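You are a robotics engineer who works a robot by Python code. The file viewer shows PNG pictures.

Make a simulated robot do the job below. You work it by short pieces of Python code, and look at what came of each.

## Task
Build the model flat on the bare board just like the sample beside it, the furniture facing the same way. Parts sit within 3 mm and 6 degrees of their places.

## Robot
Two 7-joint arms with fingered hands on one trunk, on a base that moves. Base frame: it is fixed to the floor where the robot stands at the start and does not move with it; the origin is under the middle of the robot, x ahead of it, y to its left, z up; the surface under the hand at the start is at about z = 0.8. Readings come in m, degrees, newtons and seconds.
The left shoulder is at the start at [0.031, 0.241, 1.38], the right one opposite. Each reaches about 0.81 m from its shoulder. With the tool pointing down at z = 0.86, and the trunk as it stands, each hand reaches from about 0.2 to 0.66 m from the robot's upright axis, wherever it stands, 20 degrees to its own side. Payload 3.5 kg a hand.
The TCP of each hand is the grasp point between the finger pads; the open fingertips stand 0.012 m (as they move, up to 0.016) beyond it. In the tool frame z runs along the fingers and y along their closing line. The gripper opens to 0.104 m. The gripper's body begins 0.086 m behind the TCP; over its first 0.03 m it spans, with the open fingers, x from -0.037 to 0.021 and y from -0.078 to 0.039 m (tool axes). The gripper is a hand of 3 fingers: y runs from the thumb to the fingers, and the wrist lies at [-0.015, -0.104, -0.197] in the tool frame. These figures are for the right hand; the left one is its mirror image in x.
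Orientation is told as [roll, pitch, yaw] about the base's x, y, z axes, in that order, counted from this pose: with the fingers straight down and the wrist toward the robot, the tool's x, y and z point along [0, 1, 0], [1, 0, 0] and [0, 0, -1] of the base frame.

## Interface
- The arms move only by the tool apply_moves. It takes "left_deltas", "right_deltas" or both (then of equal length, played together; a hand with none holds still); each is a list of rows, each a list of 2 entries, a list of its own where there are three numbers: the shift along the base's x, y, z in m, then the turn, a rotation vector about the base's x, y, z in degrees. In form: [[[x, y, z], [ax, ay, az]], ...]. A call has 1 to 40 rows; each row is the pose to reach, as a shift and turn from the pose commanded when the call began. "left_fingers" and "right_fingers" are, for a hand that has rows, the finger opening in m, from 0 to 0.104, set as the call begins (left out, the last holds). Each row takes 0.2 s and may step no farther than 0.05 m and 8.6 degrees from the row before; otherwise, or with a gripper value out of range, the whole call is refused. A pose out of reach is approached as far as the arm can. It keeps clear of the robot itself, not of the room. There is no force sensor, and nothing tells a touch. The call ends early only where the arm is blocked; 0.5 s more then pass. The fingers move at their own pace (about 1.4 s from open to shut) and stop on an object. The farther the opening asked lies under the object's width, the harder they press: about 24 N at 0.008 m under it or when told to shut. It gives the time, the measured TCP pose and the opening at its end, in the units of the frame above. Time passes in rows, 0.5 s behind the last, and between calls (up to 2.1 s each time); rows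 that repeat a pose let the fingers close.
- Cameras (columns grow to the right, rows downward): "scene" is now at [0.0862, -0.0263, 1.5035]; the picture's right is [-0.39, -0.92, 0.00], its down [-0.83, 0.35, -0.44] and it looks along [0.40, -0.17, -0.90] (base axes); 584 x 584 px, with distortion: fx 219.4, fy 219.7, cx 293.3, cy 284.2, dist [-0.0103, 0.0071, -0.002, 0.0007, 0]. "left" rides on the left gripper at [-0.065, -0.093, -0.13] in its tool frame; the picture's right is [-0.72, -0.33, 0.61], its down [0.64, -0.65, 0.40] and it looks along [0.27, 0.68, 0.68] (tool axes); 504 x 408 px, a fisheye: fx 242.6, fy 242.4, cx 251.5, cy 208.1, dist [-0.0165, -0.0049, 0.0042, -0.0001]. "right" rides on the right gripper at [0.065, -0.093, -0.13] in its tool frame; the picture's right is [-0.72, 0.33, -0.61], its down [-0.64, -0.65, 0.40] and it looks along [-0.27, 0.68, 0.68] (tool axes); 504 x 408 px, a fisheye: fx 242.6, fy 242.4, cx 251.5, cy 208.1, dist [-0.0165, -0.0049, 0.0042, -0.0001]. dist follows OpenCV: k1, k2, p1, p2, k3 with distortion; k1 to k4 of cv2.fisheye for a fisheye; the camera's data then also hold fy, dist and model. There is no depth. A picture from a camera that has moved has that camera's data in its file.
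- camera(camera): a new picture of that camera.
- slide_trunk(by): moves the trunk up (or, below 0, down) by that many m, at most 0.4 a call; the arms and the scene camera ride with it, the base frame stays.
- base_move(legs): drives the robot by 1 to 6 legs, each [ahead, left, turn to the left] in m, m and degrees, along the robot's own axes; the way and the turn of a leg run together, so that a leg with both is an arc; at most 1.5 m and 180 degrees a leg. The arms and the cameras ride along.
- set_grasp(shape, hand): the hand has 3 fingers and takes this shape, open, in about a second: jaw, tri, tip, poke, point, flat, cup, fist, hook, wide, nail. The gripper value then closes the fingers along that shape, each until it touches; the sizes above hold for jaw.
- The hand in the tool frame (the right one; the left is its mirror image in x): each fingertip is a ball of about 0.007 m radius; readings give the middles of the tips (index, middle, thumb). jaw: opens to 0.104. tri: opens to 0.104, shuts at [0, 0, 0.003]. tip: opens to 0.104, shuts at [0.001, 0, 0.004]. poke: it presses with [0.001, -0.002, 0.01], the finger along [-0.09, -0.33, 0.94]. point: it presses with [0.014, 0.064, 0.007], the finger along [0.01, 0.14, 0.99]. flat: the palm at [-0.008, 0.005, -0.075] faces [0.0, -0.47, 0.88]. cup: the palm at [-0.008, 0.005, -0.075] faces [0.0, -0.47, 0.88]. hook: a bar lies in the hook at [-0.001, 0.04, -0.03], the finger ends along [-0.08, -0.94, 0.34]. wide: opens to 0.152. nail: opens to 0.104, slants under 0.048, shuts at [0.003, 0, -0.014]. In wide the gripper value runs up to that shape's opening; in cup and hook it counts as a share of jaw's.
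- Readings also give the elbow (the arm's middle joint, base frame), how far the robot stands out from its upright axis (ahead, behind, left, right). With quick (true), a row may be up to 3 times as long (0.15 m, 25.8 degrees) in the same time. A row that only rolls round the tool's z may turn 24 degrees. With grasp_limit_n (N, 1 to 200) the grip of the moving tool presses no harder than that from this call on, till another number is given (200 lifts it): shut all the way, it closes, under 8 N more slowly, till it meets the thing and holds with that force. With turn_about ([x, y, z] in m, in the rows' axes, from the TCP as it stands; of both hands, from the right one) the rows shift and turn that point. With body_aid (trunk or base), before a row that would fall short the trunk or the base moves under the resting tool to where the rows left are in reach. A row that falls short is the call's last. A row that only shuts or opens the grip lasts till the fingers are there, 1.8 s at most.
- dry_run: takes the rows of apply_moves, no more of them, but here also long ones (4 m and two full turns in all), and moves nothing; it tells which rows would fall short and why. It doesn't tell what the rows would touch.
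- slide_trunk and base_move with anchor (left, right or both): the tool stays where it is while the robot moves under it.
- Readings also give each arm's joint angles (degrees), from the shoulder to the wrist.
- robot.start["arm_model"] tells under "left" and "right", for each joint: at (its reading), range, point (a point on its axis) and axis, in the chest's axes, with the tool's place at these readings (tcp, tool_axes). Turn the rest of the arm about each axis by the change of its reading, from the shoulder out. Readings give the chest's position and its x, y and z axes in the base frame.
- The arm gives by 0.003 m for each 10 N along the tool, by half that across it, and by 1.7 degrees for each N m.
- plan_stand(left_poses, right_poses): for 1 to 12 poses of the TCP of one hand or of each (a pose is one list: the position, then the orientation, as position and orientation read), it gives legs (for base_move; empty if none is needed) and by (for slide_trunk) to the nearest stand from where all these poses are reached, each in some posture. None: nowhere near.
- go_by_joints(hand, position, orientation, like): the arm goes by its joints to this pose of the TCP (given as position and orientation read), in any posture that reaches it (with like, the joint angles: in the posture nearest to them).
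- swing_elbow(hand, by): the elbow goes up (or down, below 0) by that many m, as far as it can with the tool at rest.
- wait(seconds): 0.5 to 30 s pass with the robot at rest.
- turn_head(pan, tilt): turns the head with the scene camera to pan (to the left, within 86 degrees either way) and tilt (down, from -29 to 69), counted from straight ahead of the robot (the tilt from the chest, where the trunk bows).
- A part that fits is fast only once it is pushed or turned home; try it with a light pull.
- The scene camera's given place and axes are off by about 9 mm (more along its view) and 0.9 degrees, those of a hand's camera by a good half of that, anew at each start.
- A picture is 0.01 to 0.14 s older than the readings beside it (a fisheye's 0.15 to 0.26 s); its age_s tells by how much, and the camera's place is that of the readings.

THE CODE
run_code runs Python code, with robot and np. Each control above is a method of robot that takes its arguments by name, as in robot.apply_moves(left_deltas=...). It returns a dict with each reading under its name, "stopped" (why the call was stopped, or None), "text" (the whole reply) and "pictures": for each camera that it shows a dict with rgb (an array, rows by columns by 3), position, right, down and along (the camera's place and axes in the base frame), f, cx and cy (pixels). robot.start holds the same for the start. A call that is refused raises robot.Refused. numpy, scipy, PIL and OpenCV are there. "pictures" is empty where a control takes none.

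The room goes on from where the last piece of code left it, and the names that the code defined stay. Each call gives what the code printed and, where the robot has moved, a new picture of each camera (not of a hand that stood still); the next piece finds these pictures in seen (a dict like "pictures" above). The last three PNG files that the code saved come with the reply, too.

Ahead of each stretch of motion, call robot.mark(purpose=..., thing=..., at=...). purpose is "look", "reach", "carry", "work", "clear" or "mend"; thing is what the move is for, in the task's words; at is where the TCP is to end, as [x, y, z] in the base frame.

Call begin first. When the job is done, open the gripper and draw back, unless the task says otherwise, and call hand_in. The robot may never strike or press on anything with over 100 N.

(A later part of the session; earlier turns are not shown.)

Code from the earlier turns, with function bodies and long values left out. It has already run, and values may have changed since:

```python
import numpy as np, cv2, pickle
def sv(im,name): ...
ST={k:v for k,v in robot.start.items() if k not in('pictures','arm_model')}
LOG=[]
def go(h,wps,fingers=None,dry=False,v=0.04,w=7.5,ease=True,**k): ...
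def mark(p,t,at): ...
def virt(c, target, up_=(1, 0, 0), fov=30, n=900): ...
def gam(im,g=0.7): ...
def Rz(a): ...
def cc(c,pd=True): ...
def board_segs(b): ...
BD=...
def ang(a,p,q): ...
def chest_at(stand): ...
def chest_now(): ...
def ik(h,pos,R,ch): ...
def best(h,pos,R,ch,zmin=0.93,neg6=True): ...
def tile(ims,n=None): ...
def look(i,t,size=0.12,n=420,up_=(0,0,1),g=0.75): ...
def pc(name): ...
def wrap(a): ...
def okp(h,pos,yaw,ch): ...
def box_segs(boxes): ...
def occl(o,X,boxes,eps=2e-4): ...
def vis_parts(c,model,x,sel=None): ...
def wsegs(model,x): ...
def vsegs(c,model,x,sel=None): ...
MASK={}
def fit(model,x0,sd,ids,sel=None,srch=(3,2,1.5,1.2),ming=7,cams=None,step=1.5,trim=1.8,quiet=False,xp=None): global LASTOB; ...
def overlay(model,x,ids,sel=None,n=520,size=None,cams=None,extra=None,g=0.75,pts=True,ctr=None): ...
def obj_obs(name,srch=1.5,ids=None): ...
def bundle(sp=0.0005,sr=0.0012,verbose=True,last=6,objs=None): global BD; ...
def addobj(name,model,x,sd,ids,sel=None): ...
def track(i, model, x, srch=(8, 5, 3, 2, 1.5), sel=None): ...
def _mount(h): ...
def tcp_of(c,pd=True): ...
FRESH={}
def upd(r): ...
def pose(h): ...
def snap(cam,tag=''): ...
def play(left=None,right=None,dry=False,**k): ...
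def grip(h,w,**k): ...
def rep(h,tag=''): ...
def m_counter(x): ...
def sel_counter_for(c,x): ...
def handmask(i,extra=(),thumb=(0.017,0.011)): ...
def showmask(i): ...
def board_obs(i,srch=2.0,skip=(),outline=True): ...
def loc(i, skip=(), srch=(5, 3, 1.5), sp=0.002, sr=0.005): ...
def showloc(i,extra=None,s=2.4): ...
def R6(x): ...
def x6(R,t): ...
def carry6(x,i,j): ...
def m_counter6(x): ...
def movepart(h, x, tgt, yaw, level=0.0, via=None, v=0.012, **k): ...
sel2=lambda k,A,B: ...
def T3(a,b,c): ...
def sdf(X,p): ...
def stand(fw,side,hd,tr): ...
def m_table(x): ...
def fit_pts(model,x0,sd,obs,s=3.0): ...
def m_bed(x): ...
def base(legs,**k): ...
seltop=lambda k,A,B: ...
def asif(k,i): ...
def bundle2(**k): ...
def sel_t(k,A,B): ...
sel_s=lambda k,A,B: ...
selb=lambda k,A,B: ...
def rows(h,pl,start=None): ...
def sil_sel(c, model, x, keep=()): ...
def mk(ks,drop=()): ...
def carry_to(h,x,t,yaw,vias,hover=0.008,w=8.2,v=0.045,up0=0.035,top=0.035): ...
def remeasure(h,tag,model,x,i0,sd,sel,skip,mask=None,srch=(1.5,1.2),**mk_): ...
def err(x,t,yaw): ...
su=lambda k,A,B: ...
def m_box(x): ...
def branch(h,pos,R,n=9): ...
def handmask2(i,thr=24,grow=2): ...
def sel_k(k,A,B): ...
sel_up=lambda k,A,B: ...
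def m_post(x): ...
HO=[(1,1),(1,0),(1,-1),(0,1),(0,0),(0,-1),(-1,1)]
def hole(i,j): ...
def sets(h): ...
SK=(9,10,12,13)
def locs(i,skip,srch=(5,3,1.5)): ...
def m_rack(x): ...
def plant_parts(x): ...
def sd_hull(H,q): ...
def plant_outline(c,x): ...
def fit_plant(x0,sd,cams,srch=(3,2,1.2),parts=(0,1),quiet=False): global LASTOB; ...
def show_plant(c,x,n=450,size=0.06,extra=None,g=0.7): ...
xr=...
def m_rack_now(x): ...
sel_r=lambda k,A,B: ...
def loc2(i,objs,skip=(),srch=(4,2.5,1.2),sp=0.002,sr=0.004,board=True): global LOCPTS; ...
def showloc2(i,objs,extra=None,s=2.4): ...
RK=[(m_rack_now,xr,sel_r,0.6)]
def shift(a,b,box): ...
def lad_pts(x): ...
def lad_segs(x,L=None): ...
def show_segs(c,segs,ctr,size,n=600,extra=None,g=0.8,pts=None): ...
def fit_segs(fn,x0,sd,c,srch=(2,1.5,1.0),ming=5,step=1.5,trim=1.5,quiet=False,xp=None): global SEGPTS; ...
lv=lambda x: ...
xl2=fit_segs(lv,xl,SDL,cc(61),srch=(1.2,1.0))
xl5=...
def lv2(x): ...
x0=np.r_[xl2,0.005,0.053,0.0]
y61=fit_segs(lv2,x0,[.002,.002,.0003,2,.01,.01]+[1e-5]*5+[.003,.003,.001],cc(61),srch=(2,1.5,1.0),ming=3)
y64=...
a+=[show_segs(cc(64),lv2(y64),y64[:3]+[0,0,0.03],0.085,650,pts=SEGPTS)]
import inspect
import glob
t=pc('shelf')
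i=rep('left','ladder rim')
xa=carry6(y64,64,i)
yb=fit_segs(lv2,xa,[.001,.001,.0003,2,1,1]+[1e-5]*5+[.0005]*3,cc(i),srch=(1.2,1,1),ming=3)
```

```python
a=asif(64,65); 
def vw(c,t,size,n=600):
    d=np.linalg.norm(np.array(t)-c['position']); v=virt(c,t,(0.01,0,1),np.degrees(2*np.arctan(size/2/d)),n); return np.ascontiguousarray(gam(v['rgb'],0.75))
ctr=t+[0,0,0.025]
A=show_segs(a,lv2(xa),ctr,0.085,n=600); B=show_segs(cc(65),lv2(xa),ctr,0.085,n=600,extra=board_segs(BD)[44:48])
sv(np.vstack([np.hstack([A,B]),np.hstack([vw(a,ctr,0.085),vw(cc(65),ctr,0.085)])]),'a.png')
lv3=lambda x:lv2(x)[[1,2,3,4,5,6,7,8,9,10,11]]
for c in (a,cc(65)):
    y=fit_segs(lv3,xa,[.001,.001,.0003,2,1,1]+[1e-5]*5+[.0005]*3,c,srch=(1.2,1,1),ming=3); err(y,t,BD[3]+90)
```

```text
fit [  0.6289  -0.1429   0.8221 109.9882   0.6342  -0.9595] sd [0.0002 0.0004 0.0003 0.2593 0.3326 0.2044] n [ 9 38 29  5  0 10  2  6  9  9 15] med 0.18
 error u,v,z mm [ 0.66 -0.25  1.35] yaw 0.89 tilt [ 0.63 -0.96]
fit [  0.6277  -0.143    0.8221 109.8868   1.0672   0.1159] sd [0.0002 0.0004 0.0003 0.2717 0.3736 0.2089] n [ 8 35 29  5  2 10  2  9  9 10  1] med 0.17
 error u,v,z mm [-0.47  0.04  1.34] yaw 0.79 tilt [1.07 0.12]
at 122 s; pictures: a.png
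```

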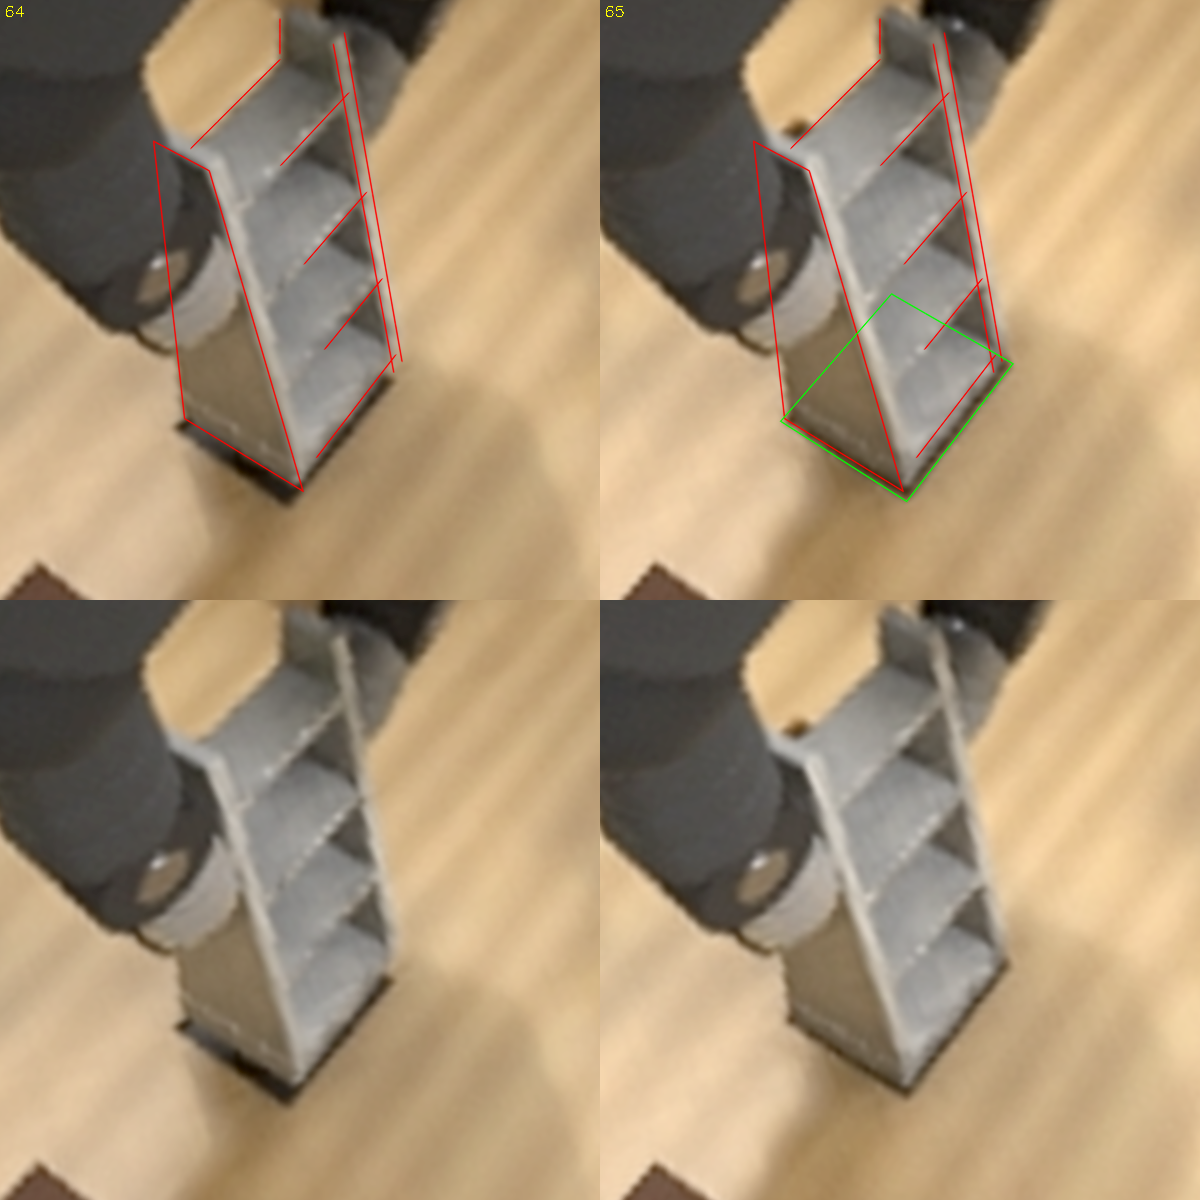

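```python
y65=y.copy(); y65[:2]=(y[:2]*0.7+xa[:2]*0.3); err(y65,t,BD[3]+90)
mark('carry','ladder',t+[0,0,0.045])
movepart('left',y65,t+[0,0,-0.003],BD[3]+90+0.3,level=0,v=0.0025,ease=False)
i=rep('left','ladder in'); MASK[i]=MASK[64].copy(); loc(i,skip=SK+(11,14))
xa=carry6(y65,65,i); err(xa,t,BD[3]+90)
y=fit_segs(lv3,xa,[.001,.001,.001,2,1,1]+[1e-5]*5+[.0005]*3,cc(i),srch=(1.2,1,1),ming=3); err(y,t,BD[3]+90)
sv(np.hstack([show_segs(cc(i),lv3(y),ctr,0.085,n=600,extra=board_segs(BD)[44:48]),vw(cc(i),ctr,0.085)]),'a.png')
```

```text
error u,v,z mm [-0.15 -0.05  1.34] yaw 0.79 tilt [1.07 0.12]
["left joints allow a turn about the tool's z of: [50.0, -110.0]"]
pic 66 ladder in tcp [ 0.6293 -0.1485  0.8661] [   0.13   -0.34 -162.3 ] read [0.6304, -0.1492, 0.8666] [0.2, -0.3, -162.4] gap 0.025 elbow [0.477, -0.0454, 1.1246] q [55.0, 54.1, -54.6, 59.8, 95.3, -107.1, -136.6] t 123.0
loc 66 n 135 med 0.12 out 0 tcp [ 0.6302 -0.1484  0.8665] [   0.26   -0.44 -162.25] vs given [0.8 0.2 0.4] [ 0.12 -0.09  0.05]
 error u,v,z mm [-0.42 -0.23 -1.86] yaw -0.16 tilt [0.79 0.41]
fit [  0.6273  -0.1429   0.8198 108.5686   1.4799   0.8155] sd [0.0003 0.0005 0.0006 0.3202 0.3535 0.2004] n [ 7 37 30  3  3  8  1  9  9 10 15] med 0.16
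 error u,v,z mm [-0.79  0.25 -0.96] yaw -0.53 tilt [1.48 0.82]
at 123 s; pictures: scene, a.png
```

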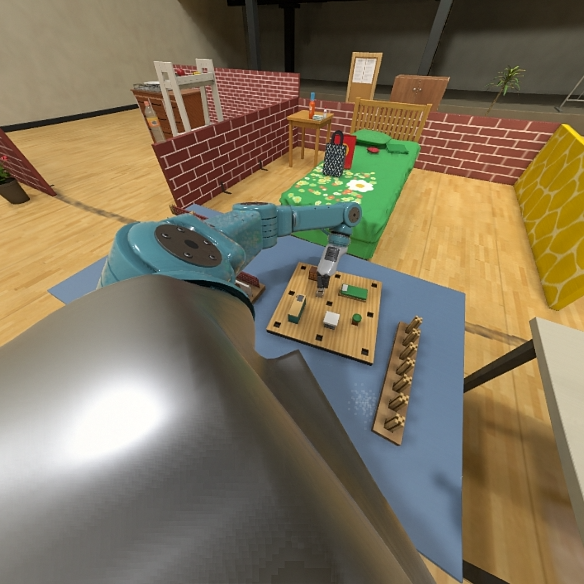

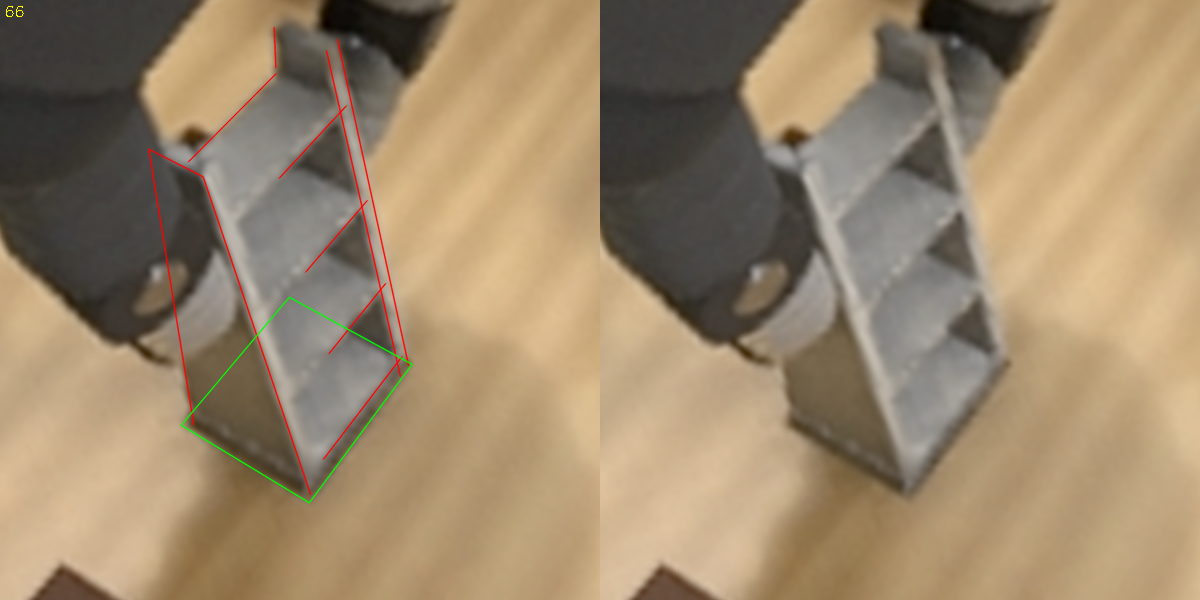

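```python
mark('clear','ladder',tcp_of(66)[0]+[0,0,0.05])
grip('left',0.042)
i=rep('left','ladder free'); handmask(i,thumb=(0.015,0.009)); loc(i,skip=SK+(11,14))
y2=fit_segs(lv3,y,[.001,.001,.001,2,1,1]+[1e-5]*5+[.0005]*3,cc(i),srch=(1.5,1.2,1),ming=3); err(y2,t,BD[3]+90)
sv(np.hstack([show_segs(cc(i),lv3(y2),ctr,0.085,n=600,extra=board_segs(BD)[44:48]),vw(cc(i),ctr,0.085)]),'a.png')
def rpost(k): return xr[:3]+Rz(xr[3])@np.array([(k-3)*xr[8],0,0])
ch=chest_now()
for k in range(7): print(k,rpost(k).round(4),[round(okp('left',rpost(k)+[0,0,dz],xr[3]-90,ch)) for dz in(0.057,0.15)])
for ij in HO: print(ij,hole(*ij).round(4),[round(okp('left',hole(*ij)+[0,0,dz],BD[3]-90,ch)) for dz in(0.057,0.15)])
```

```text
["left joints allow a turn about the tool's z of: [50.0, -110.0]"]
pic 67 ladder free tcp [ 0.629  -0.1501  0.8632] [   0.14   -0.34 -162.48] read [0.6291, -0.1491, 0.8619] [0.2, -0.3, -162.5] gap 0.0418 elbow [0.4759, -0.0459, 1.1229] q [54.8, 53.9, -54.6, 59.6, 95.2, -106.8, -136.8] t 124.6
loc 67 n 132 med 0.13 out 0 tcp [ 0.6301 -0.1484  0.8636] [   0.31   -0.46 -162.41] vs given [1.1 1.7 0.4] [ 0.17 -0.12  0.07]
fit [  0.6276  -0.1426   0.8199 108.4744   0.293    0.3563] sd [0.0003 0.0005 0.0005 0.3001 0.4613 0.2424] n [19 28 41  2  7  0  0  9 10  7 15] med 0.14
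 error u,v,z mm [-0.47  0.51 -0.85] yaw -0.62 tilt [0.29 0.36]
0 [ 0.4102 -0.4763  0.8184] [14, 5]
1 [ 0.4545 -0.4684  0.8184] [20, 11]
2 [ 0.4988 -0.4605  0.8184] [26, 18]
3 [ 0.5431 -0.4526  0.8184] [34, 26]
4 [ 0.5874 -0.4447  0.8184] [43, 35]
5 [ 0.6317 -0.4369  0.8184] [53, 46]
6 [ 0.676  -0.429   0.8184] [66, 57]
(1, 1) [ 0.6951 -0.0245  0.8208] [38, 42]
(1, 0) [ 0.7376 -0.1474  0.8208] [49, 50]
(1, -1) [ 0.7801 -0.2702  0.8208] [29, 49]
(0, 1) [ 0.5722 -0.0671  0.8208] [40, 38]
(0, 0) [ 0.6147 -0.1899  0.8208] [41, 34]
(0, -1) [ 0.6573 -0.3128  0.8208] [49, 41]
(-1, 1) [ 0.4494 -0.1096  0.8208] [18, 9]
at 125 s; pictures: scene, left, a.png
```

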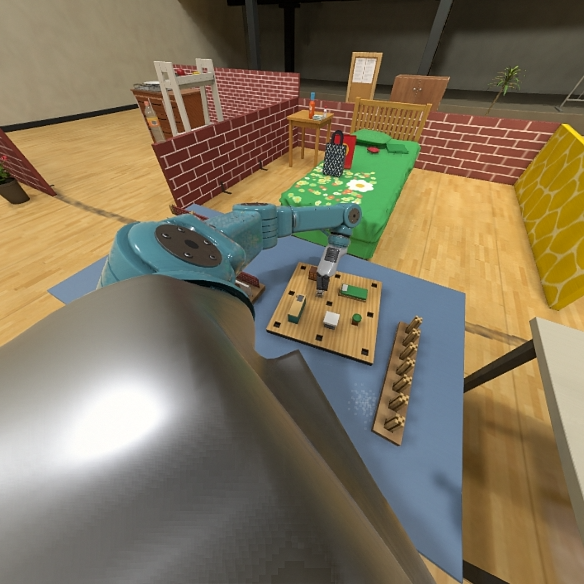

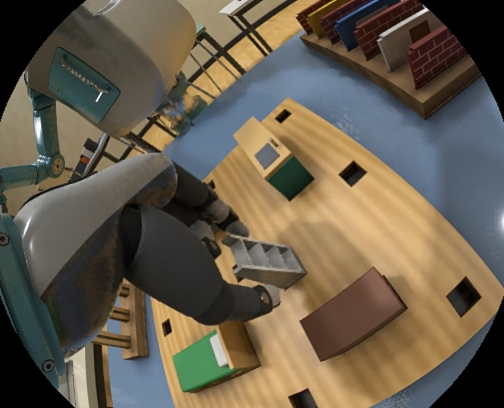

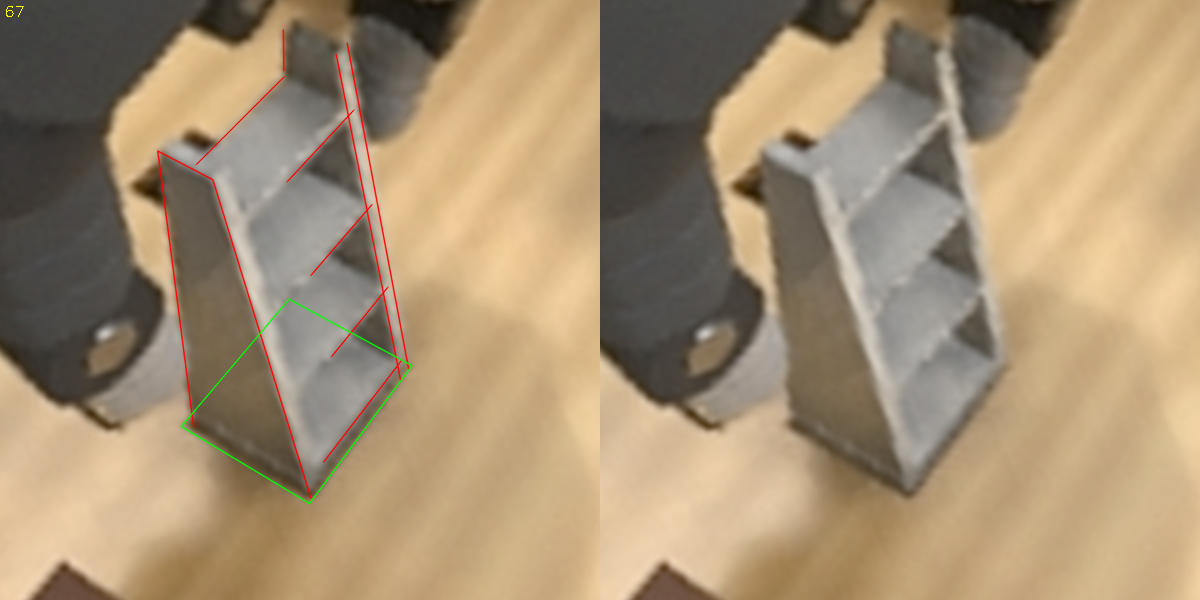

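```python
XLAD=y2.copy()
p_,R_=pose('left'); k=6; pk=rpost(k)
mark('clear','ladder',p_+[0,0,0.04])
wp=[(p_+[0,0,0.042],None,0.022),((p_+pk)/2*[1,1,0]+[0,0,0.925],[0,0,-120]),(pk*[1,1,0]+[0,0,0.918],[0,0,xr[3]-90]),(pk*[1,1,0]+[0,0,0.904],None,0.014)]
r=go('left',wp+[(pk*[1,1,0]+[0,0,0.875],None)],dry=True,w=8.2,v=0.045)
if r['text'].startswith('every'):
    mark('reach','post',pk*[1,1,0]+[0,0,0.904])
    go('left',wp,w=8.2,v=0.045)
    i=rep('left','over post 6'); handmask(i,thumb=(0.015,0.009))
    SKB=(9,10,11,12,13,14)
    loc2(i,RK,skip=SKB)
    sv(showloc2(i,RK),'a.png')
    sv(np.hstack([look(i,pk+[0,0,0.035],0.10,700)['rgb'],look(i,rpost(5)+[0,0,0.035],0.10,700)['rgb']]),'b.png')
```

```text
DRY: every row is in reach
["left joints allow a turn about the tool's z of: [60.0, -180.0]"]
pic 68 over post 6 tcp [ 0.6754 -0.4294  0.9053] [ -0.23   0.24 -79.98] read [0.6765, -0.4305, 0.9048] [-0.1, 0.3, -79.9] gap 0.0419 elbow [0.4942, -0.1135, 1.0942] q [55.8, 39.4, -51.5, 81.7, 75.9, -62.1, -28.8] t 127.9
loc2 68 n 76 309 med 0.10 out 13 tcp [ 0.6747 -0.4298  0.9049] [ -0.3    0.29 -79.82] vs given [-0.7 -0.4 -0.5] [-0.07  0.05  0.16]
at 128 s; pictures: scene, left, a.png, b.png
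```

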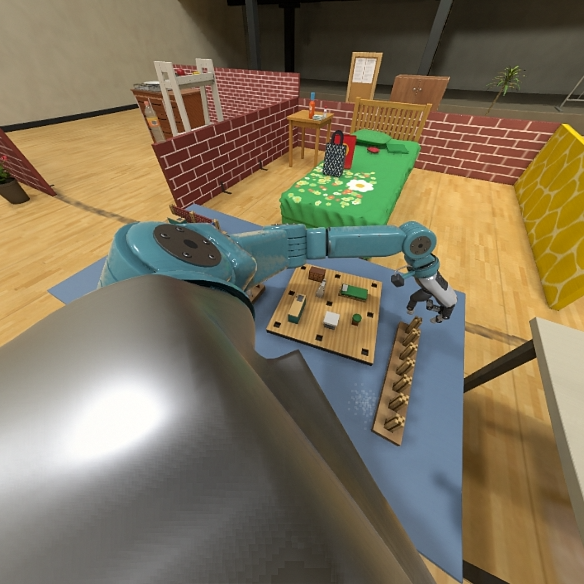

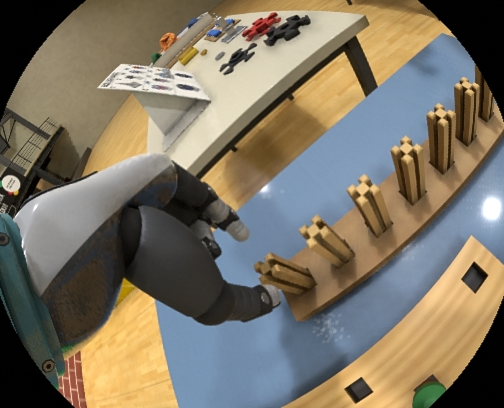

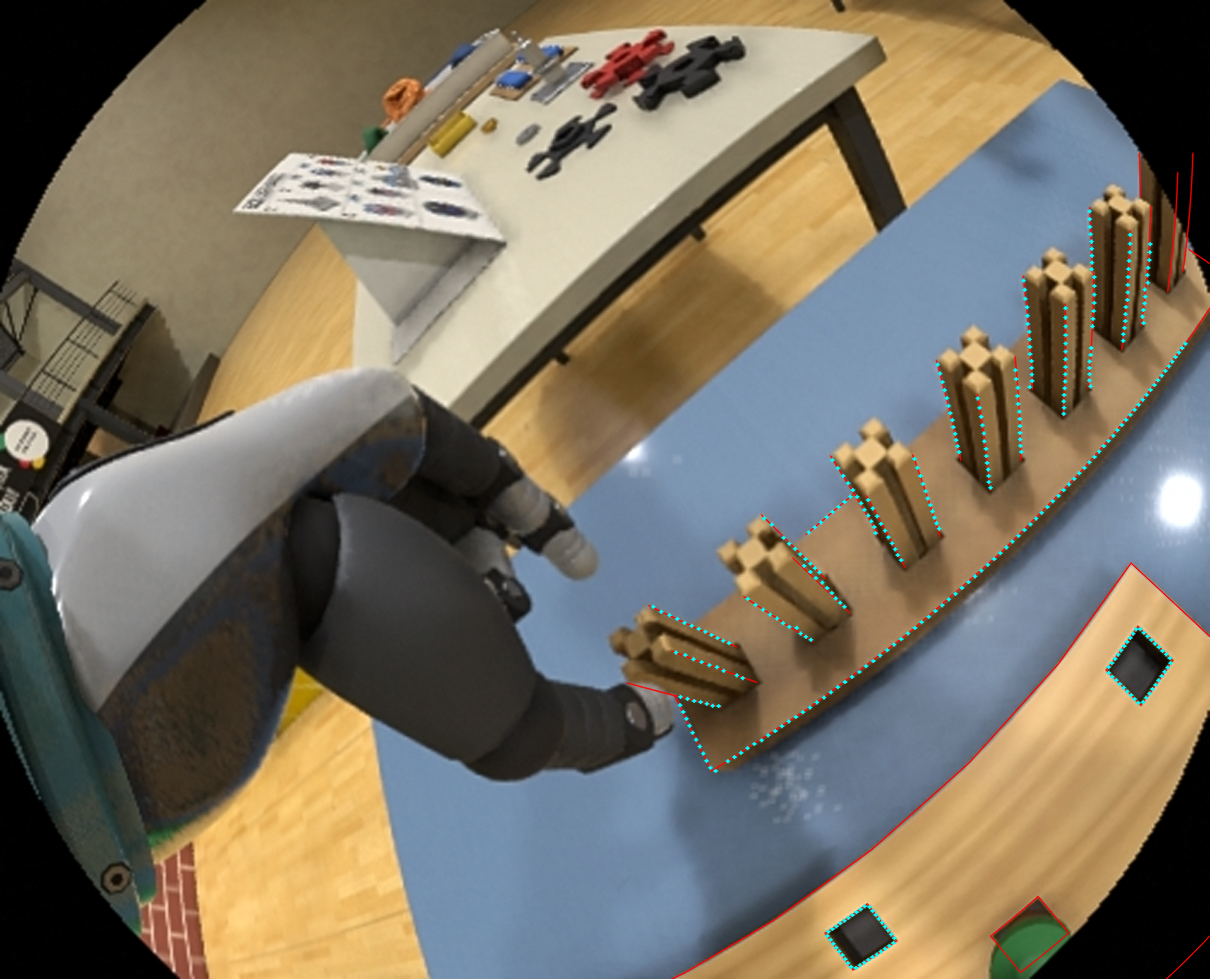

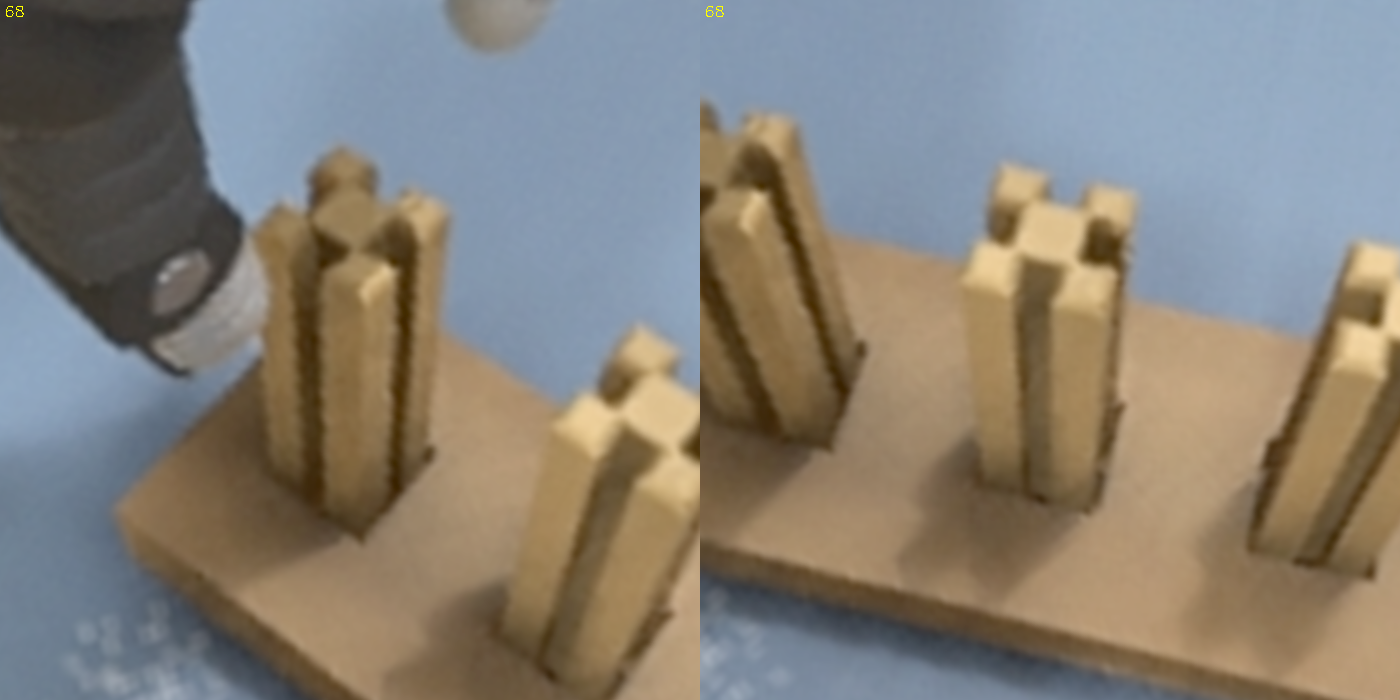

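```python
print([(c['id'],c['cam'],c['tag']) for c in LOG[-22:]])
selv=lambda k,A,B:(k>=12 and abs(A[2]-B[2])>0.01) or (k<12 and min(A[2],B[2])>0.01)
ims=[]
for k in (6,5,4,3):
    x0=np.r_[rpost(k),xr[3],0,0,0.0179,0.005,0.066,0.008]
    x=fit(m_post,x0,[.0005,.0005,1e-5,1,.5,.5,.0005,.0005,.002,.0005],[68],sel=selv,srch=(1.5,1,1),ming=5,trim=3)
    print((x[:3]-rpost(k))*1000)
    ims+=overlay(m_post,x,[68],sel=selv,n=600,size=0.085)
sv(np.vstack([np.hstack(ims[:2]),np.hstack(ims[2:])]),'a.png')
print(ST['left_fingertips'])
```

```text
[(47, 'left', 'cabinet in'), (48, 'right', 'parked4'), (49, 'scene', 'x'), (50, 'left', 'cabinet left'), (51, 'left', 'new stand'), (52, 'scene', 'new stand'), (53, 'right', 'parked5'), (54, 'left', 'plant hover'), (55, 'left', 'plant around'), (56, 'left', 'plant gripped'), (57, 'left', 'plant over pocket'), (58, 'left', 'plant at rim'), (59, 'left', 'plant in'), (60, 'left', 'plant left'), (61, 'left', 'ladder hover'), (62, 'left', 'ladder around'), (63, 'left', 'ladder gripped'), (64, 'left', 'ladder over pocket'), (65, 'left', 'ladder rim'), (66, 'left', 'ladder in'), (67, 'left', 'ladder free'), (68, 'left', 'over post 6')]
fit [ 0.6761 -0.429   0.8184 10.1949  0.1223  0.0041  0.018   0.0044  0.0666  0.008 ] 
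 sd [0.0004 0.0003 0.     0.3521 0.3093 0.33   0.0001 0.0001 0.0009 0.0002] [(68, 160, 0.12)]
[ 0.06894789 -0.01043573  0.0000154 ]
fit [ 0.6318 -0.4369  0.8184 11.3488  0.1064 -0.0315  0.0181  0.0049  0.0669  0.008 ] 
 sd [0.0002 0.0004 0.     0.3424 0.3948 0.2037 0.0001 0.0001 0.001  0.0002] [(68, 142, 0.18)]
[ 0.09052524 -0.01714602  0.0000219 ]
fit [ 0.5872 -0.4448  0.8184  9.4871  0.0577  0.1894  0.0181  0.0048  0.067   0.008 ] 
 sd [0.0001 0.0005 0.     0.3001 0.4238 0.1083 0.0001 0.0001 0.001  0.0002] [(68, 140, 0.13)]
[-0.2178357  -0.06942518  0.00002567]
fit [ 0.543  -0.4527  0.8184 10.2076  0.1778 -0.0254  0.018   0.0044  0.0669  0.008 ] 
 sd [0.0002 0.0004 0.     0.3057 0.387  0.2189 0.0001 0.0001 0.0009 0.0002] [(68, 191, 0.11)]
[-0.09532297 -0.04529803  0.00002118]
[[-0.0002, 0.0284, 0.0043], [0.0089, -0.0037, -0.0483], [-0.0002, -0.0287, 0.0031]]
at 128 s; pictures: a.png
```

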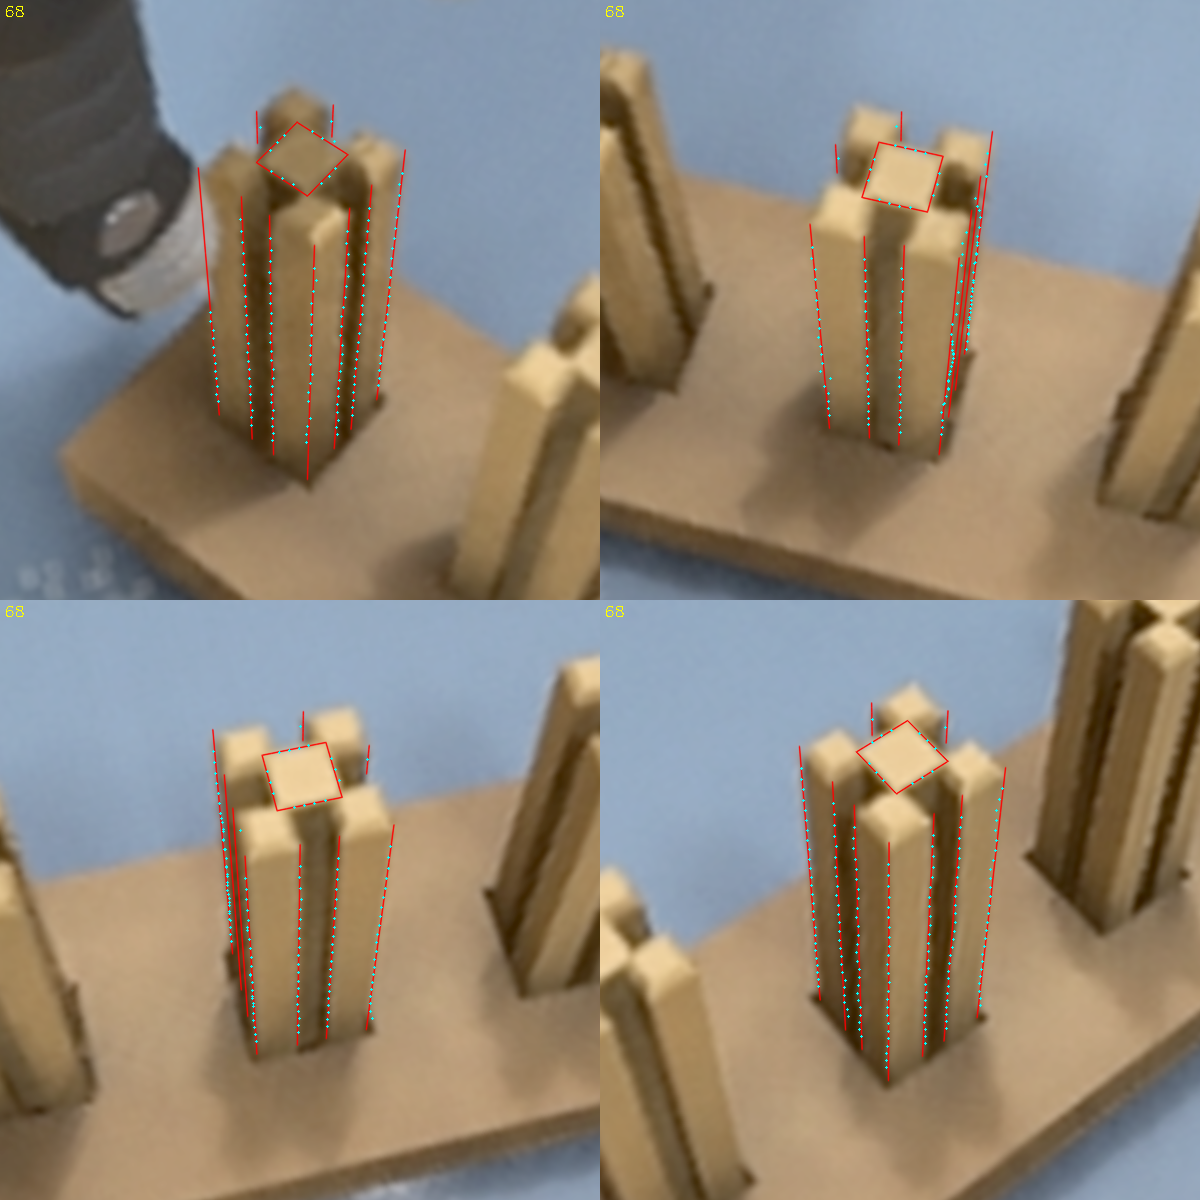

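```python
k=6; pk=rpost(k); g=pk*[1,1,0]+[0,0,0.874]+Rz(-80)@np.array([0,-0.0002,0])*0
mark('reach','post',g)
go('left',[(g+[0,0,0.015],[0,0,xr[3]-90]),(g,None)],v=0.012,fingers=0.030)
i=rep('left','around post 6'); handmask(i,thumb=(0.015,0.009)); loc2(i,RK,skip=SKB)
p_,R_=tcp_of(i); print('post in tool',(R_.T@(pk*[1,1,0]+[0,0,p_[2]]-p_)*1000).round(2),ST['left_fingertips'])
sv(look(i,pk+[0,0,0.04],0.10,700)['rgb'],'b.png')
```

```text
["left joints allow a turn about the tool's z of: [50.0, -170.0]"]
pic 69 around post 6 tcp [ 0.6768 -0.4289  0.8726] [ -0.15  -0.13 -79.82] read [0.6775, -0.4283, 0.8737] [0.0, 0.0, -80.1] gap 0.0287 elbow [0.4855, -0.1165, 1.0812] q [53.1, 38.0, -51.7, 78.1, 75.7, -58.5, -32.6] t 129.2
loc2 69 n 61 351 med 0.10 out 17 tcp [ 0.6767 -0.4288  0.8747] [ -0.02  -0.21 -79.92] vs given [-0.2  0.1  2.1] [ 0.13 -0.08 -0.1 ]
post in tool [-0.67  0.03  0.  ] [[0.0006, 0.0221, 0.0054], [0.0094, -0.0037, -0.0475], [0.0, -0.0231, 0.0028]]
at 129 s; pictures: scene, left, b.png
```

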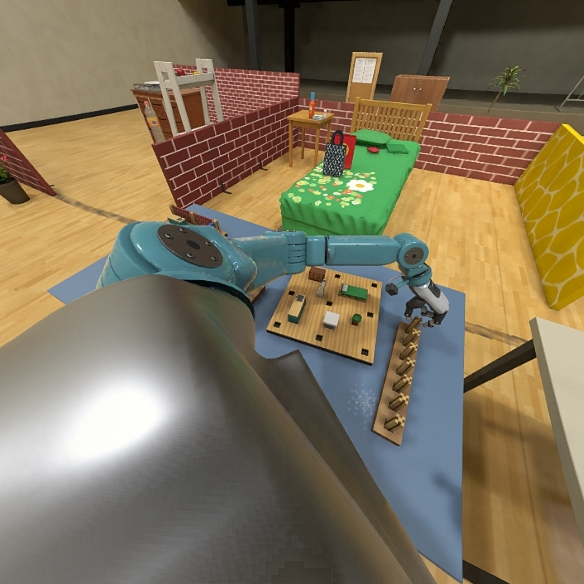

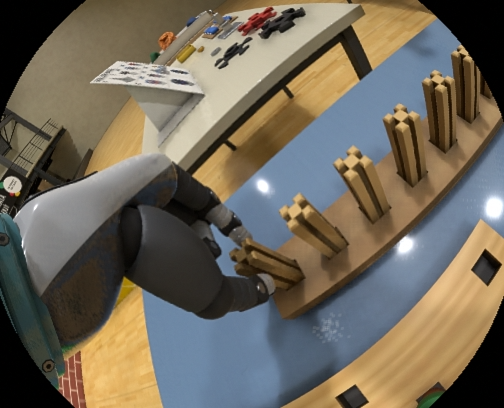

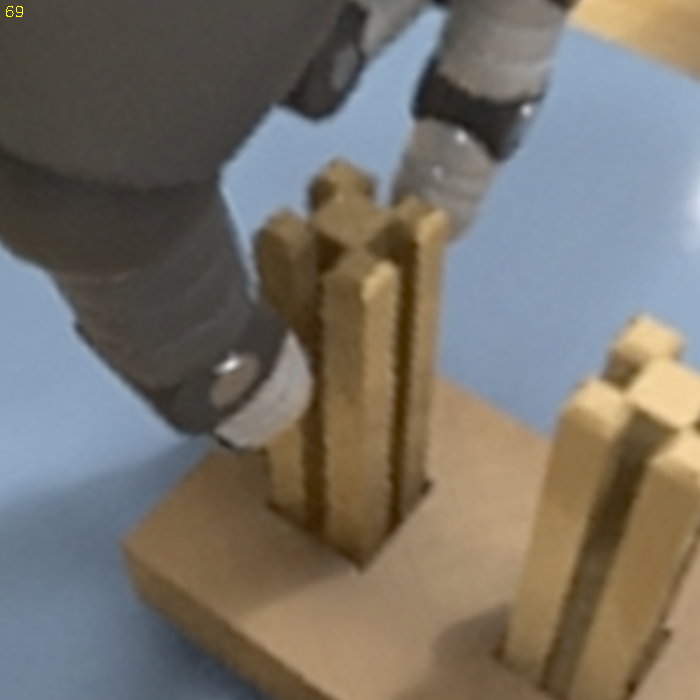

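```python
mark('reach','post',g)
grip('left',0.0,grasp_limit_n=14)
i=rep('left','post 6 gripped'); handmask(i,thumb=(0.015,0.009)); loc2(i,RK,skip=SKB)
print(ST['left_fingertips'])
PW=[0.018,0.0046,0.067,0.008]
x0=np.r_[rpost(k),xr[3],0,0,PW]
xg=fit(m_post,x0,[.0003,.0003,1e-5,1,.7,.7,1e-5,1e-5,1e-5,1e-5],[i],sel=selv,srch=(1.5,1,1),ming=5,trim=3); ig=i
p_,R_=tcp_of(i); print('post in tool',(R_.T@(xg[:3]-p_)*1000).round(2),(R_.T@R6(xg)[:,2]).round(4))
sv(np.hstack(overlay(m_post,xg,[i],sel=selv,n=700,size=0.09)+[look(i,pk+[0,0,0.035],0.09,700)['rgb']]),'b.png')
```

```text
["left joints allow a turn about the tool's z of: [50.0, -170.0]"]
pic 70 post 6 gripped tcp [ 0.6768 -0.429   0.8728] [ -0.16  -0.17 -79.81] read [0.6775, -0.4284, 0.8738] [0.0, 0.0, -80.1] gap 0.0138 elbow [0.4855, -0.1165, 1.0812] q [53.1, 38.0, -51.7, 78.1, 75.7, -58.5, -32.6] t 130.7
loc2 70 n 62 335 med 0.11 out 23 tcp [ 0.6767 -0.4286  0.874 ] [  0.03  -0.16 -79.91] vs given [-0.2  0.3  1.2] [ 0.19  0.01 -0.1 ]
[[-0.001, 0.0086, 0.0035], [0.0087, -0.0044, -0.0519], [-0.0013, -0.0143, 0.002]]
fit [ 0.6758 -0.4286  0.8184 12.1617 -2.124   1.068   0.018   0.0046  0.067   0.008 ] 
 sd [0.0002 0.0002 0.     0.3493 0.448  0.4679 0.     0.     0.     0.    ] [(70, 139, 0.14)]
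post in tool [-0.93 -0.35 55.64] [ 0.0254 -0.0304 -0.9992]
at 131 s; pictures: scene, left, b.png
```

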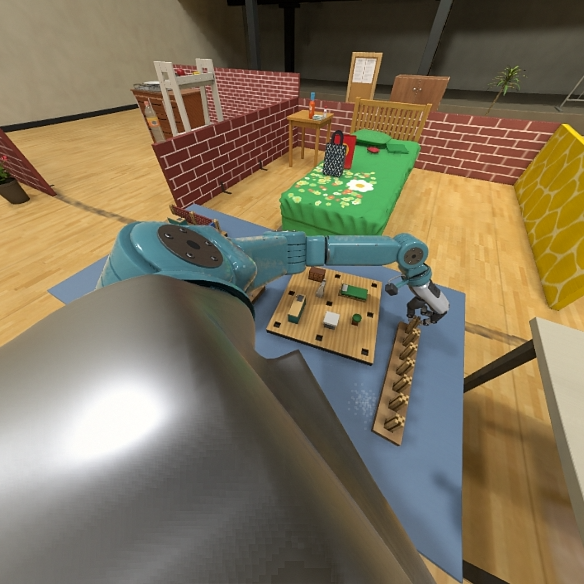

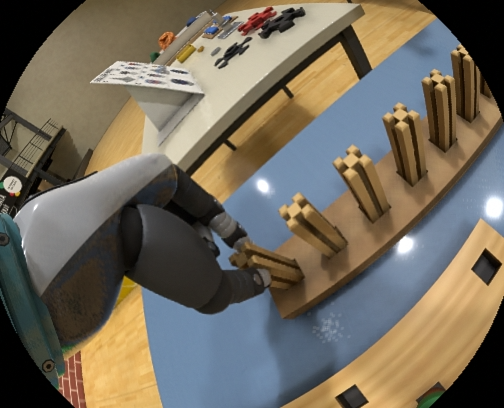

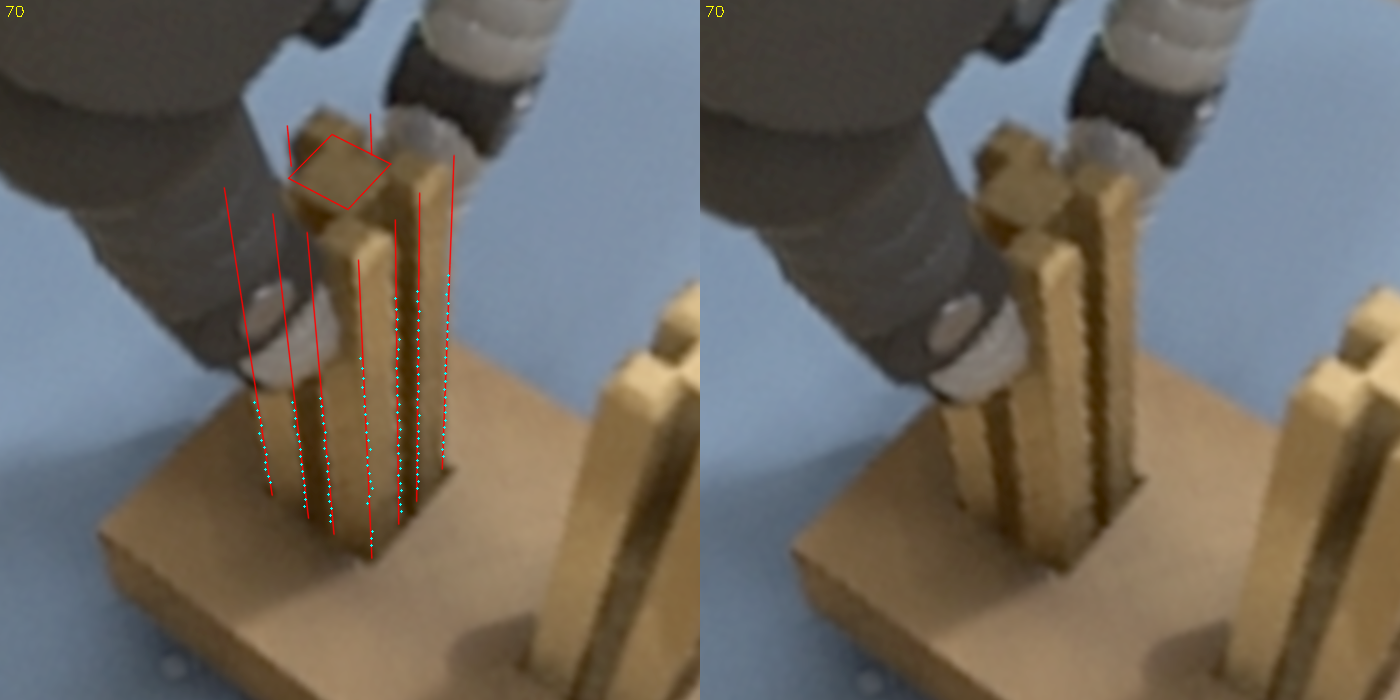

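```python
p_,R_=pose('left'); d=np.array([-0.0008,-0.002,0])
mark('carry','post',p_+d+[0,0,0.035])
go('left',[(p_+d+[0,0,0.003],None,0.004),(p_+d+[0,0,0.019],None,0.008),(p_+d+[0,0,0.035],None,0.016)],ease=False)
i=rep('left','post 6 out'); handmask2(i); POSTS_LEFT=[0,1,2,3,4,5]; loc2(i,RK,skip=SKB)
xa=carry6(xg,ig,i); print(xa[:6].round(4),ST['left_fingertips'])
sv(np.hstack([look(i,pk+[0,0,0.05],0.12,700)['rgb'],look(i,pk+[0,0,0.015],0.05,700)['rgb']]),'b.png')
```

```text
["left joints allow a turn about the tool's z of: [60.0, -180.0]"]
pic 71 post 6 out tcp [ 0.6767 -0.4305  0.9097] [  0.01  -0.18 -79.88] read [0.6765, -0.4314, 0.9103] [0.0, 0.0, -80.0] gap 0.0126 elbow [0.4958, -0.1109, 1.0968] q [56.9, 40.0, -52.7, 82.1, 76.8, -61.3, -28.4] t 132.0
loc2 71 n 76 287 med 0.09 out 14 tcp [ 0.6758 -0.4308  0.9082] [  0.11  -0.22 -79.89] vs given [-0.9 -0.3 -1.5] [ 0.1  -0.04 -0.01]
[ 0.6749 -0.4308  0.8526 12.1843 -2.1676  0.9816] [[-0.0004, 0.01, 0.0034], [0.0088, -0.0015, -0.0587], [-0.0013, -0.0143, 0.002]]
at 132 s; pictures: scene, left, b.png
```

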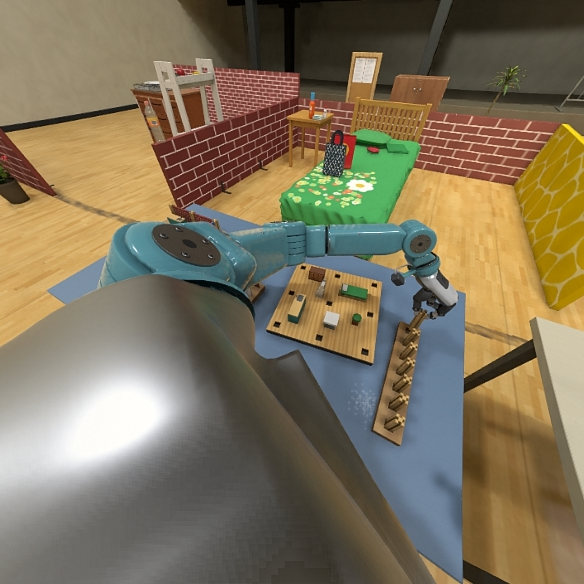

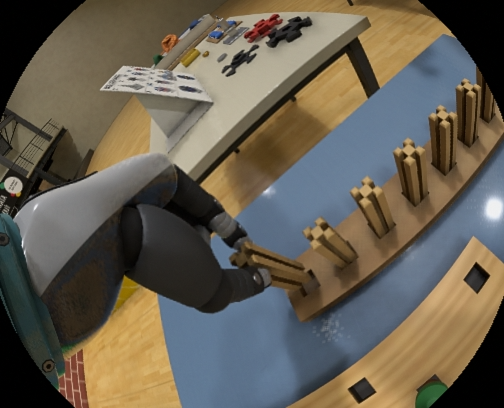

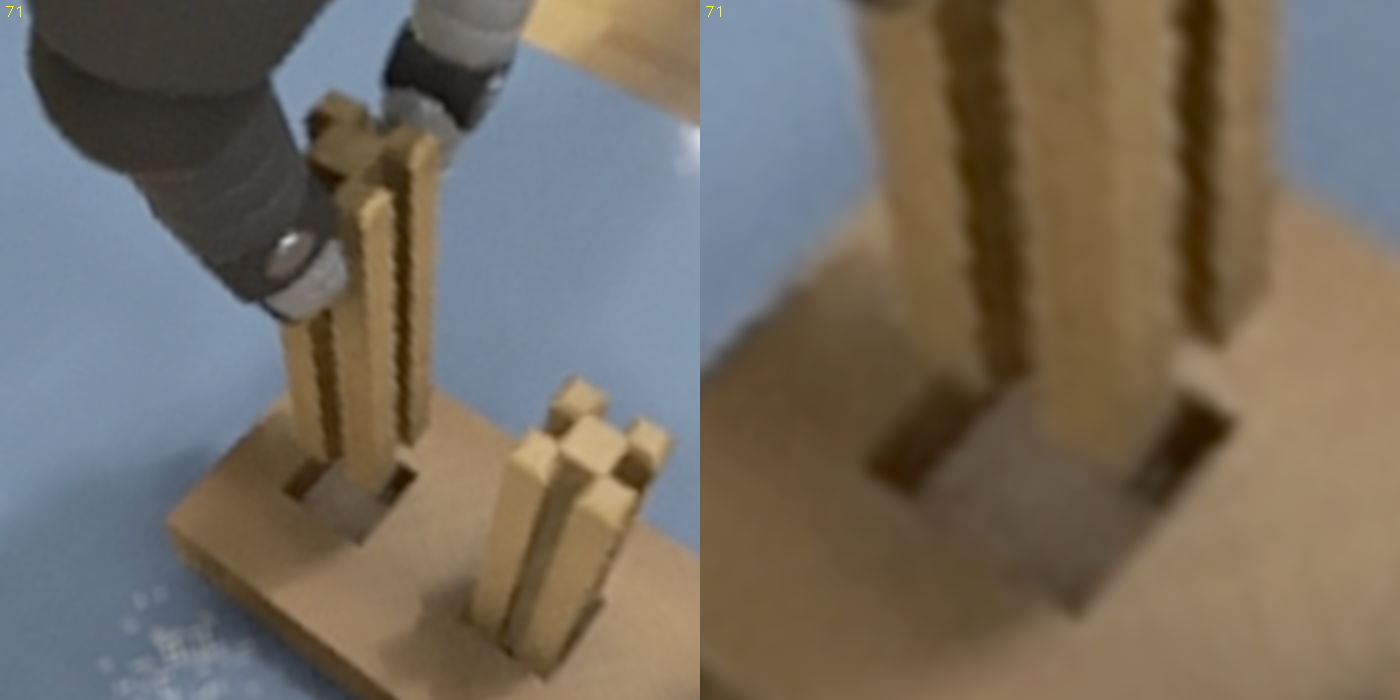

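```python
handmask2(70); handmask2(71)
xg=fit(m_post,xg,[.0005,.0005,1e-5,2,2,2,1e-5,1e-5,1e-5,1e-5],[70],sel=selv,srch=(1.5,1,1),ming=5,trim=2)
xa=carry6(xg,70,71)
def shiftL(x,L):
    y=x.copy(); y[:3]=x[:3]-R6(x)[:,2]*(L-x[8]); y[8]=L; return y
# model with the origin at the top, so that the length is free
def m_postT(x):
    R,t,b=m_post(x); return R,t,[([lo[0],lo[1],-x[8]],[hi[0],hi[1],0]) for lo,hi in b]
def toT(x): y=x.copy(); y[:3]=x[:3]+R6(x)[:,2]*x[8]; return y
def toF(x): y=x.copy(); y[:3]=x[:3]-R6(x)[:,2]*x[8]; return y
def selT(k,A,B):
    if k<12: return min(A[2],B[2])>-0.001
    if abs(A[2]-B[2])>0.01: return True
    return max(A[2],B[2])<-0.01 and max(abs((A+B)[:2]/2))>0.0089
ims=[]
for L in (0.078,0.081):
    x=toT(xa); x[8]=L
    x=fit(m_postT,x,[.0007,.0007,.0004,2,2,2,1e-5,1e-5,.002,1e-5],[71],sel=selT,srch=(2,1.5,1),ming=3,trim=1.2,step=1)
    ims+=overlay(m_postT,x,[71],sel=selT,n=700,size=0.085)
print(toT(xa))
sv(np.hstack(ims),'a.png')
# rack hole
def m_rh(x): return R6(x),np.array(x[:3]),[([-x[6]/2,-x[6]/2,-x[7]],[x[6]/2,x[6]/2,0])]
h0=np.r_[rpost(6),xr[3],0,0,0.019,0.012]
sv(np.hstack([show_segs(cc(71),list(wsegs(m_rh,np.r_[h0[:7],dd])),rpost(6),0.04,n=450) for dd in(0.010,0.012,0.014)]),'b.png')
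```

```text
fit [ 0.6753 -0.4283  0.8184 12.6278 -2.7596  0.6831  0.018   0.0046  0.067   0.008 ] 
 sd [0.0003 0.0002 0.     0.2877 0.2213 0.271  0.     0.     0.     0.    ] [(70, 188, 0.14)]
fit [ 0.6751 -0.4274  0.9195 13.3384 -2.1551  1.1456  0.018   0.0046  0.0798  0.008 ] 
 sd [0.0002 0.0002 0.0003 0.219  0.2641 0.305  0.     0.     0.0009 0.    ] [(71, 358, 0.15)]
fit [ 0.675  -0.4273  0.9195 13.3348 -2.3719  0.8939  0.018   0.0046  0.0806  0.008 ] 
 sd [0.0002 0.0002 0.0003 0.2194 0.2642 0.3031 0.     0.     0.0009 0.    ] [(71, 356, 0.14)]
[ 0.67516166 -0.4271885   0.91951031 12.65005636 -2.80301523  0.59645289  0.01800437  0.00459923  0.067       0.00800007]
at 132 s; pictures: a.png, b.png
```

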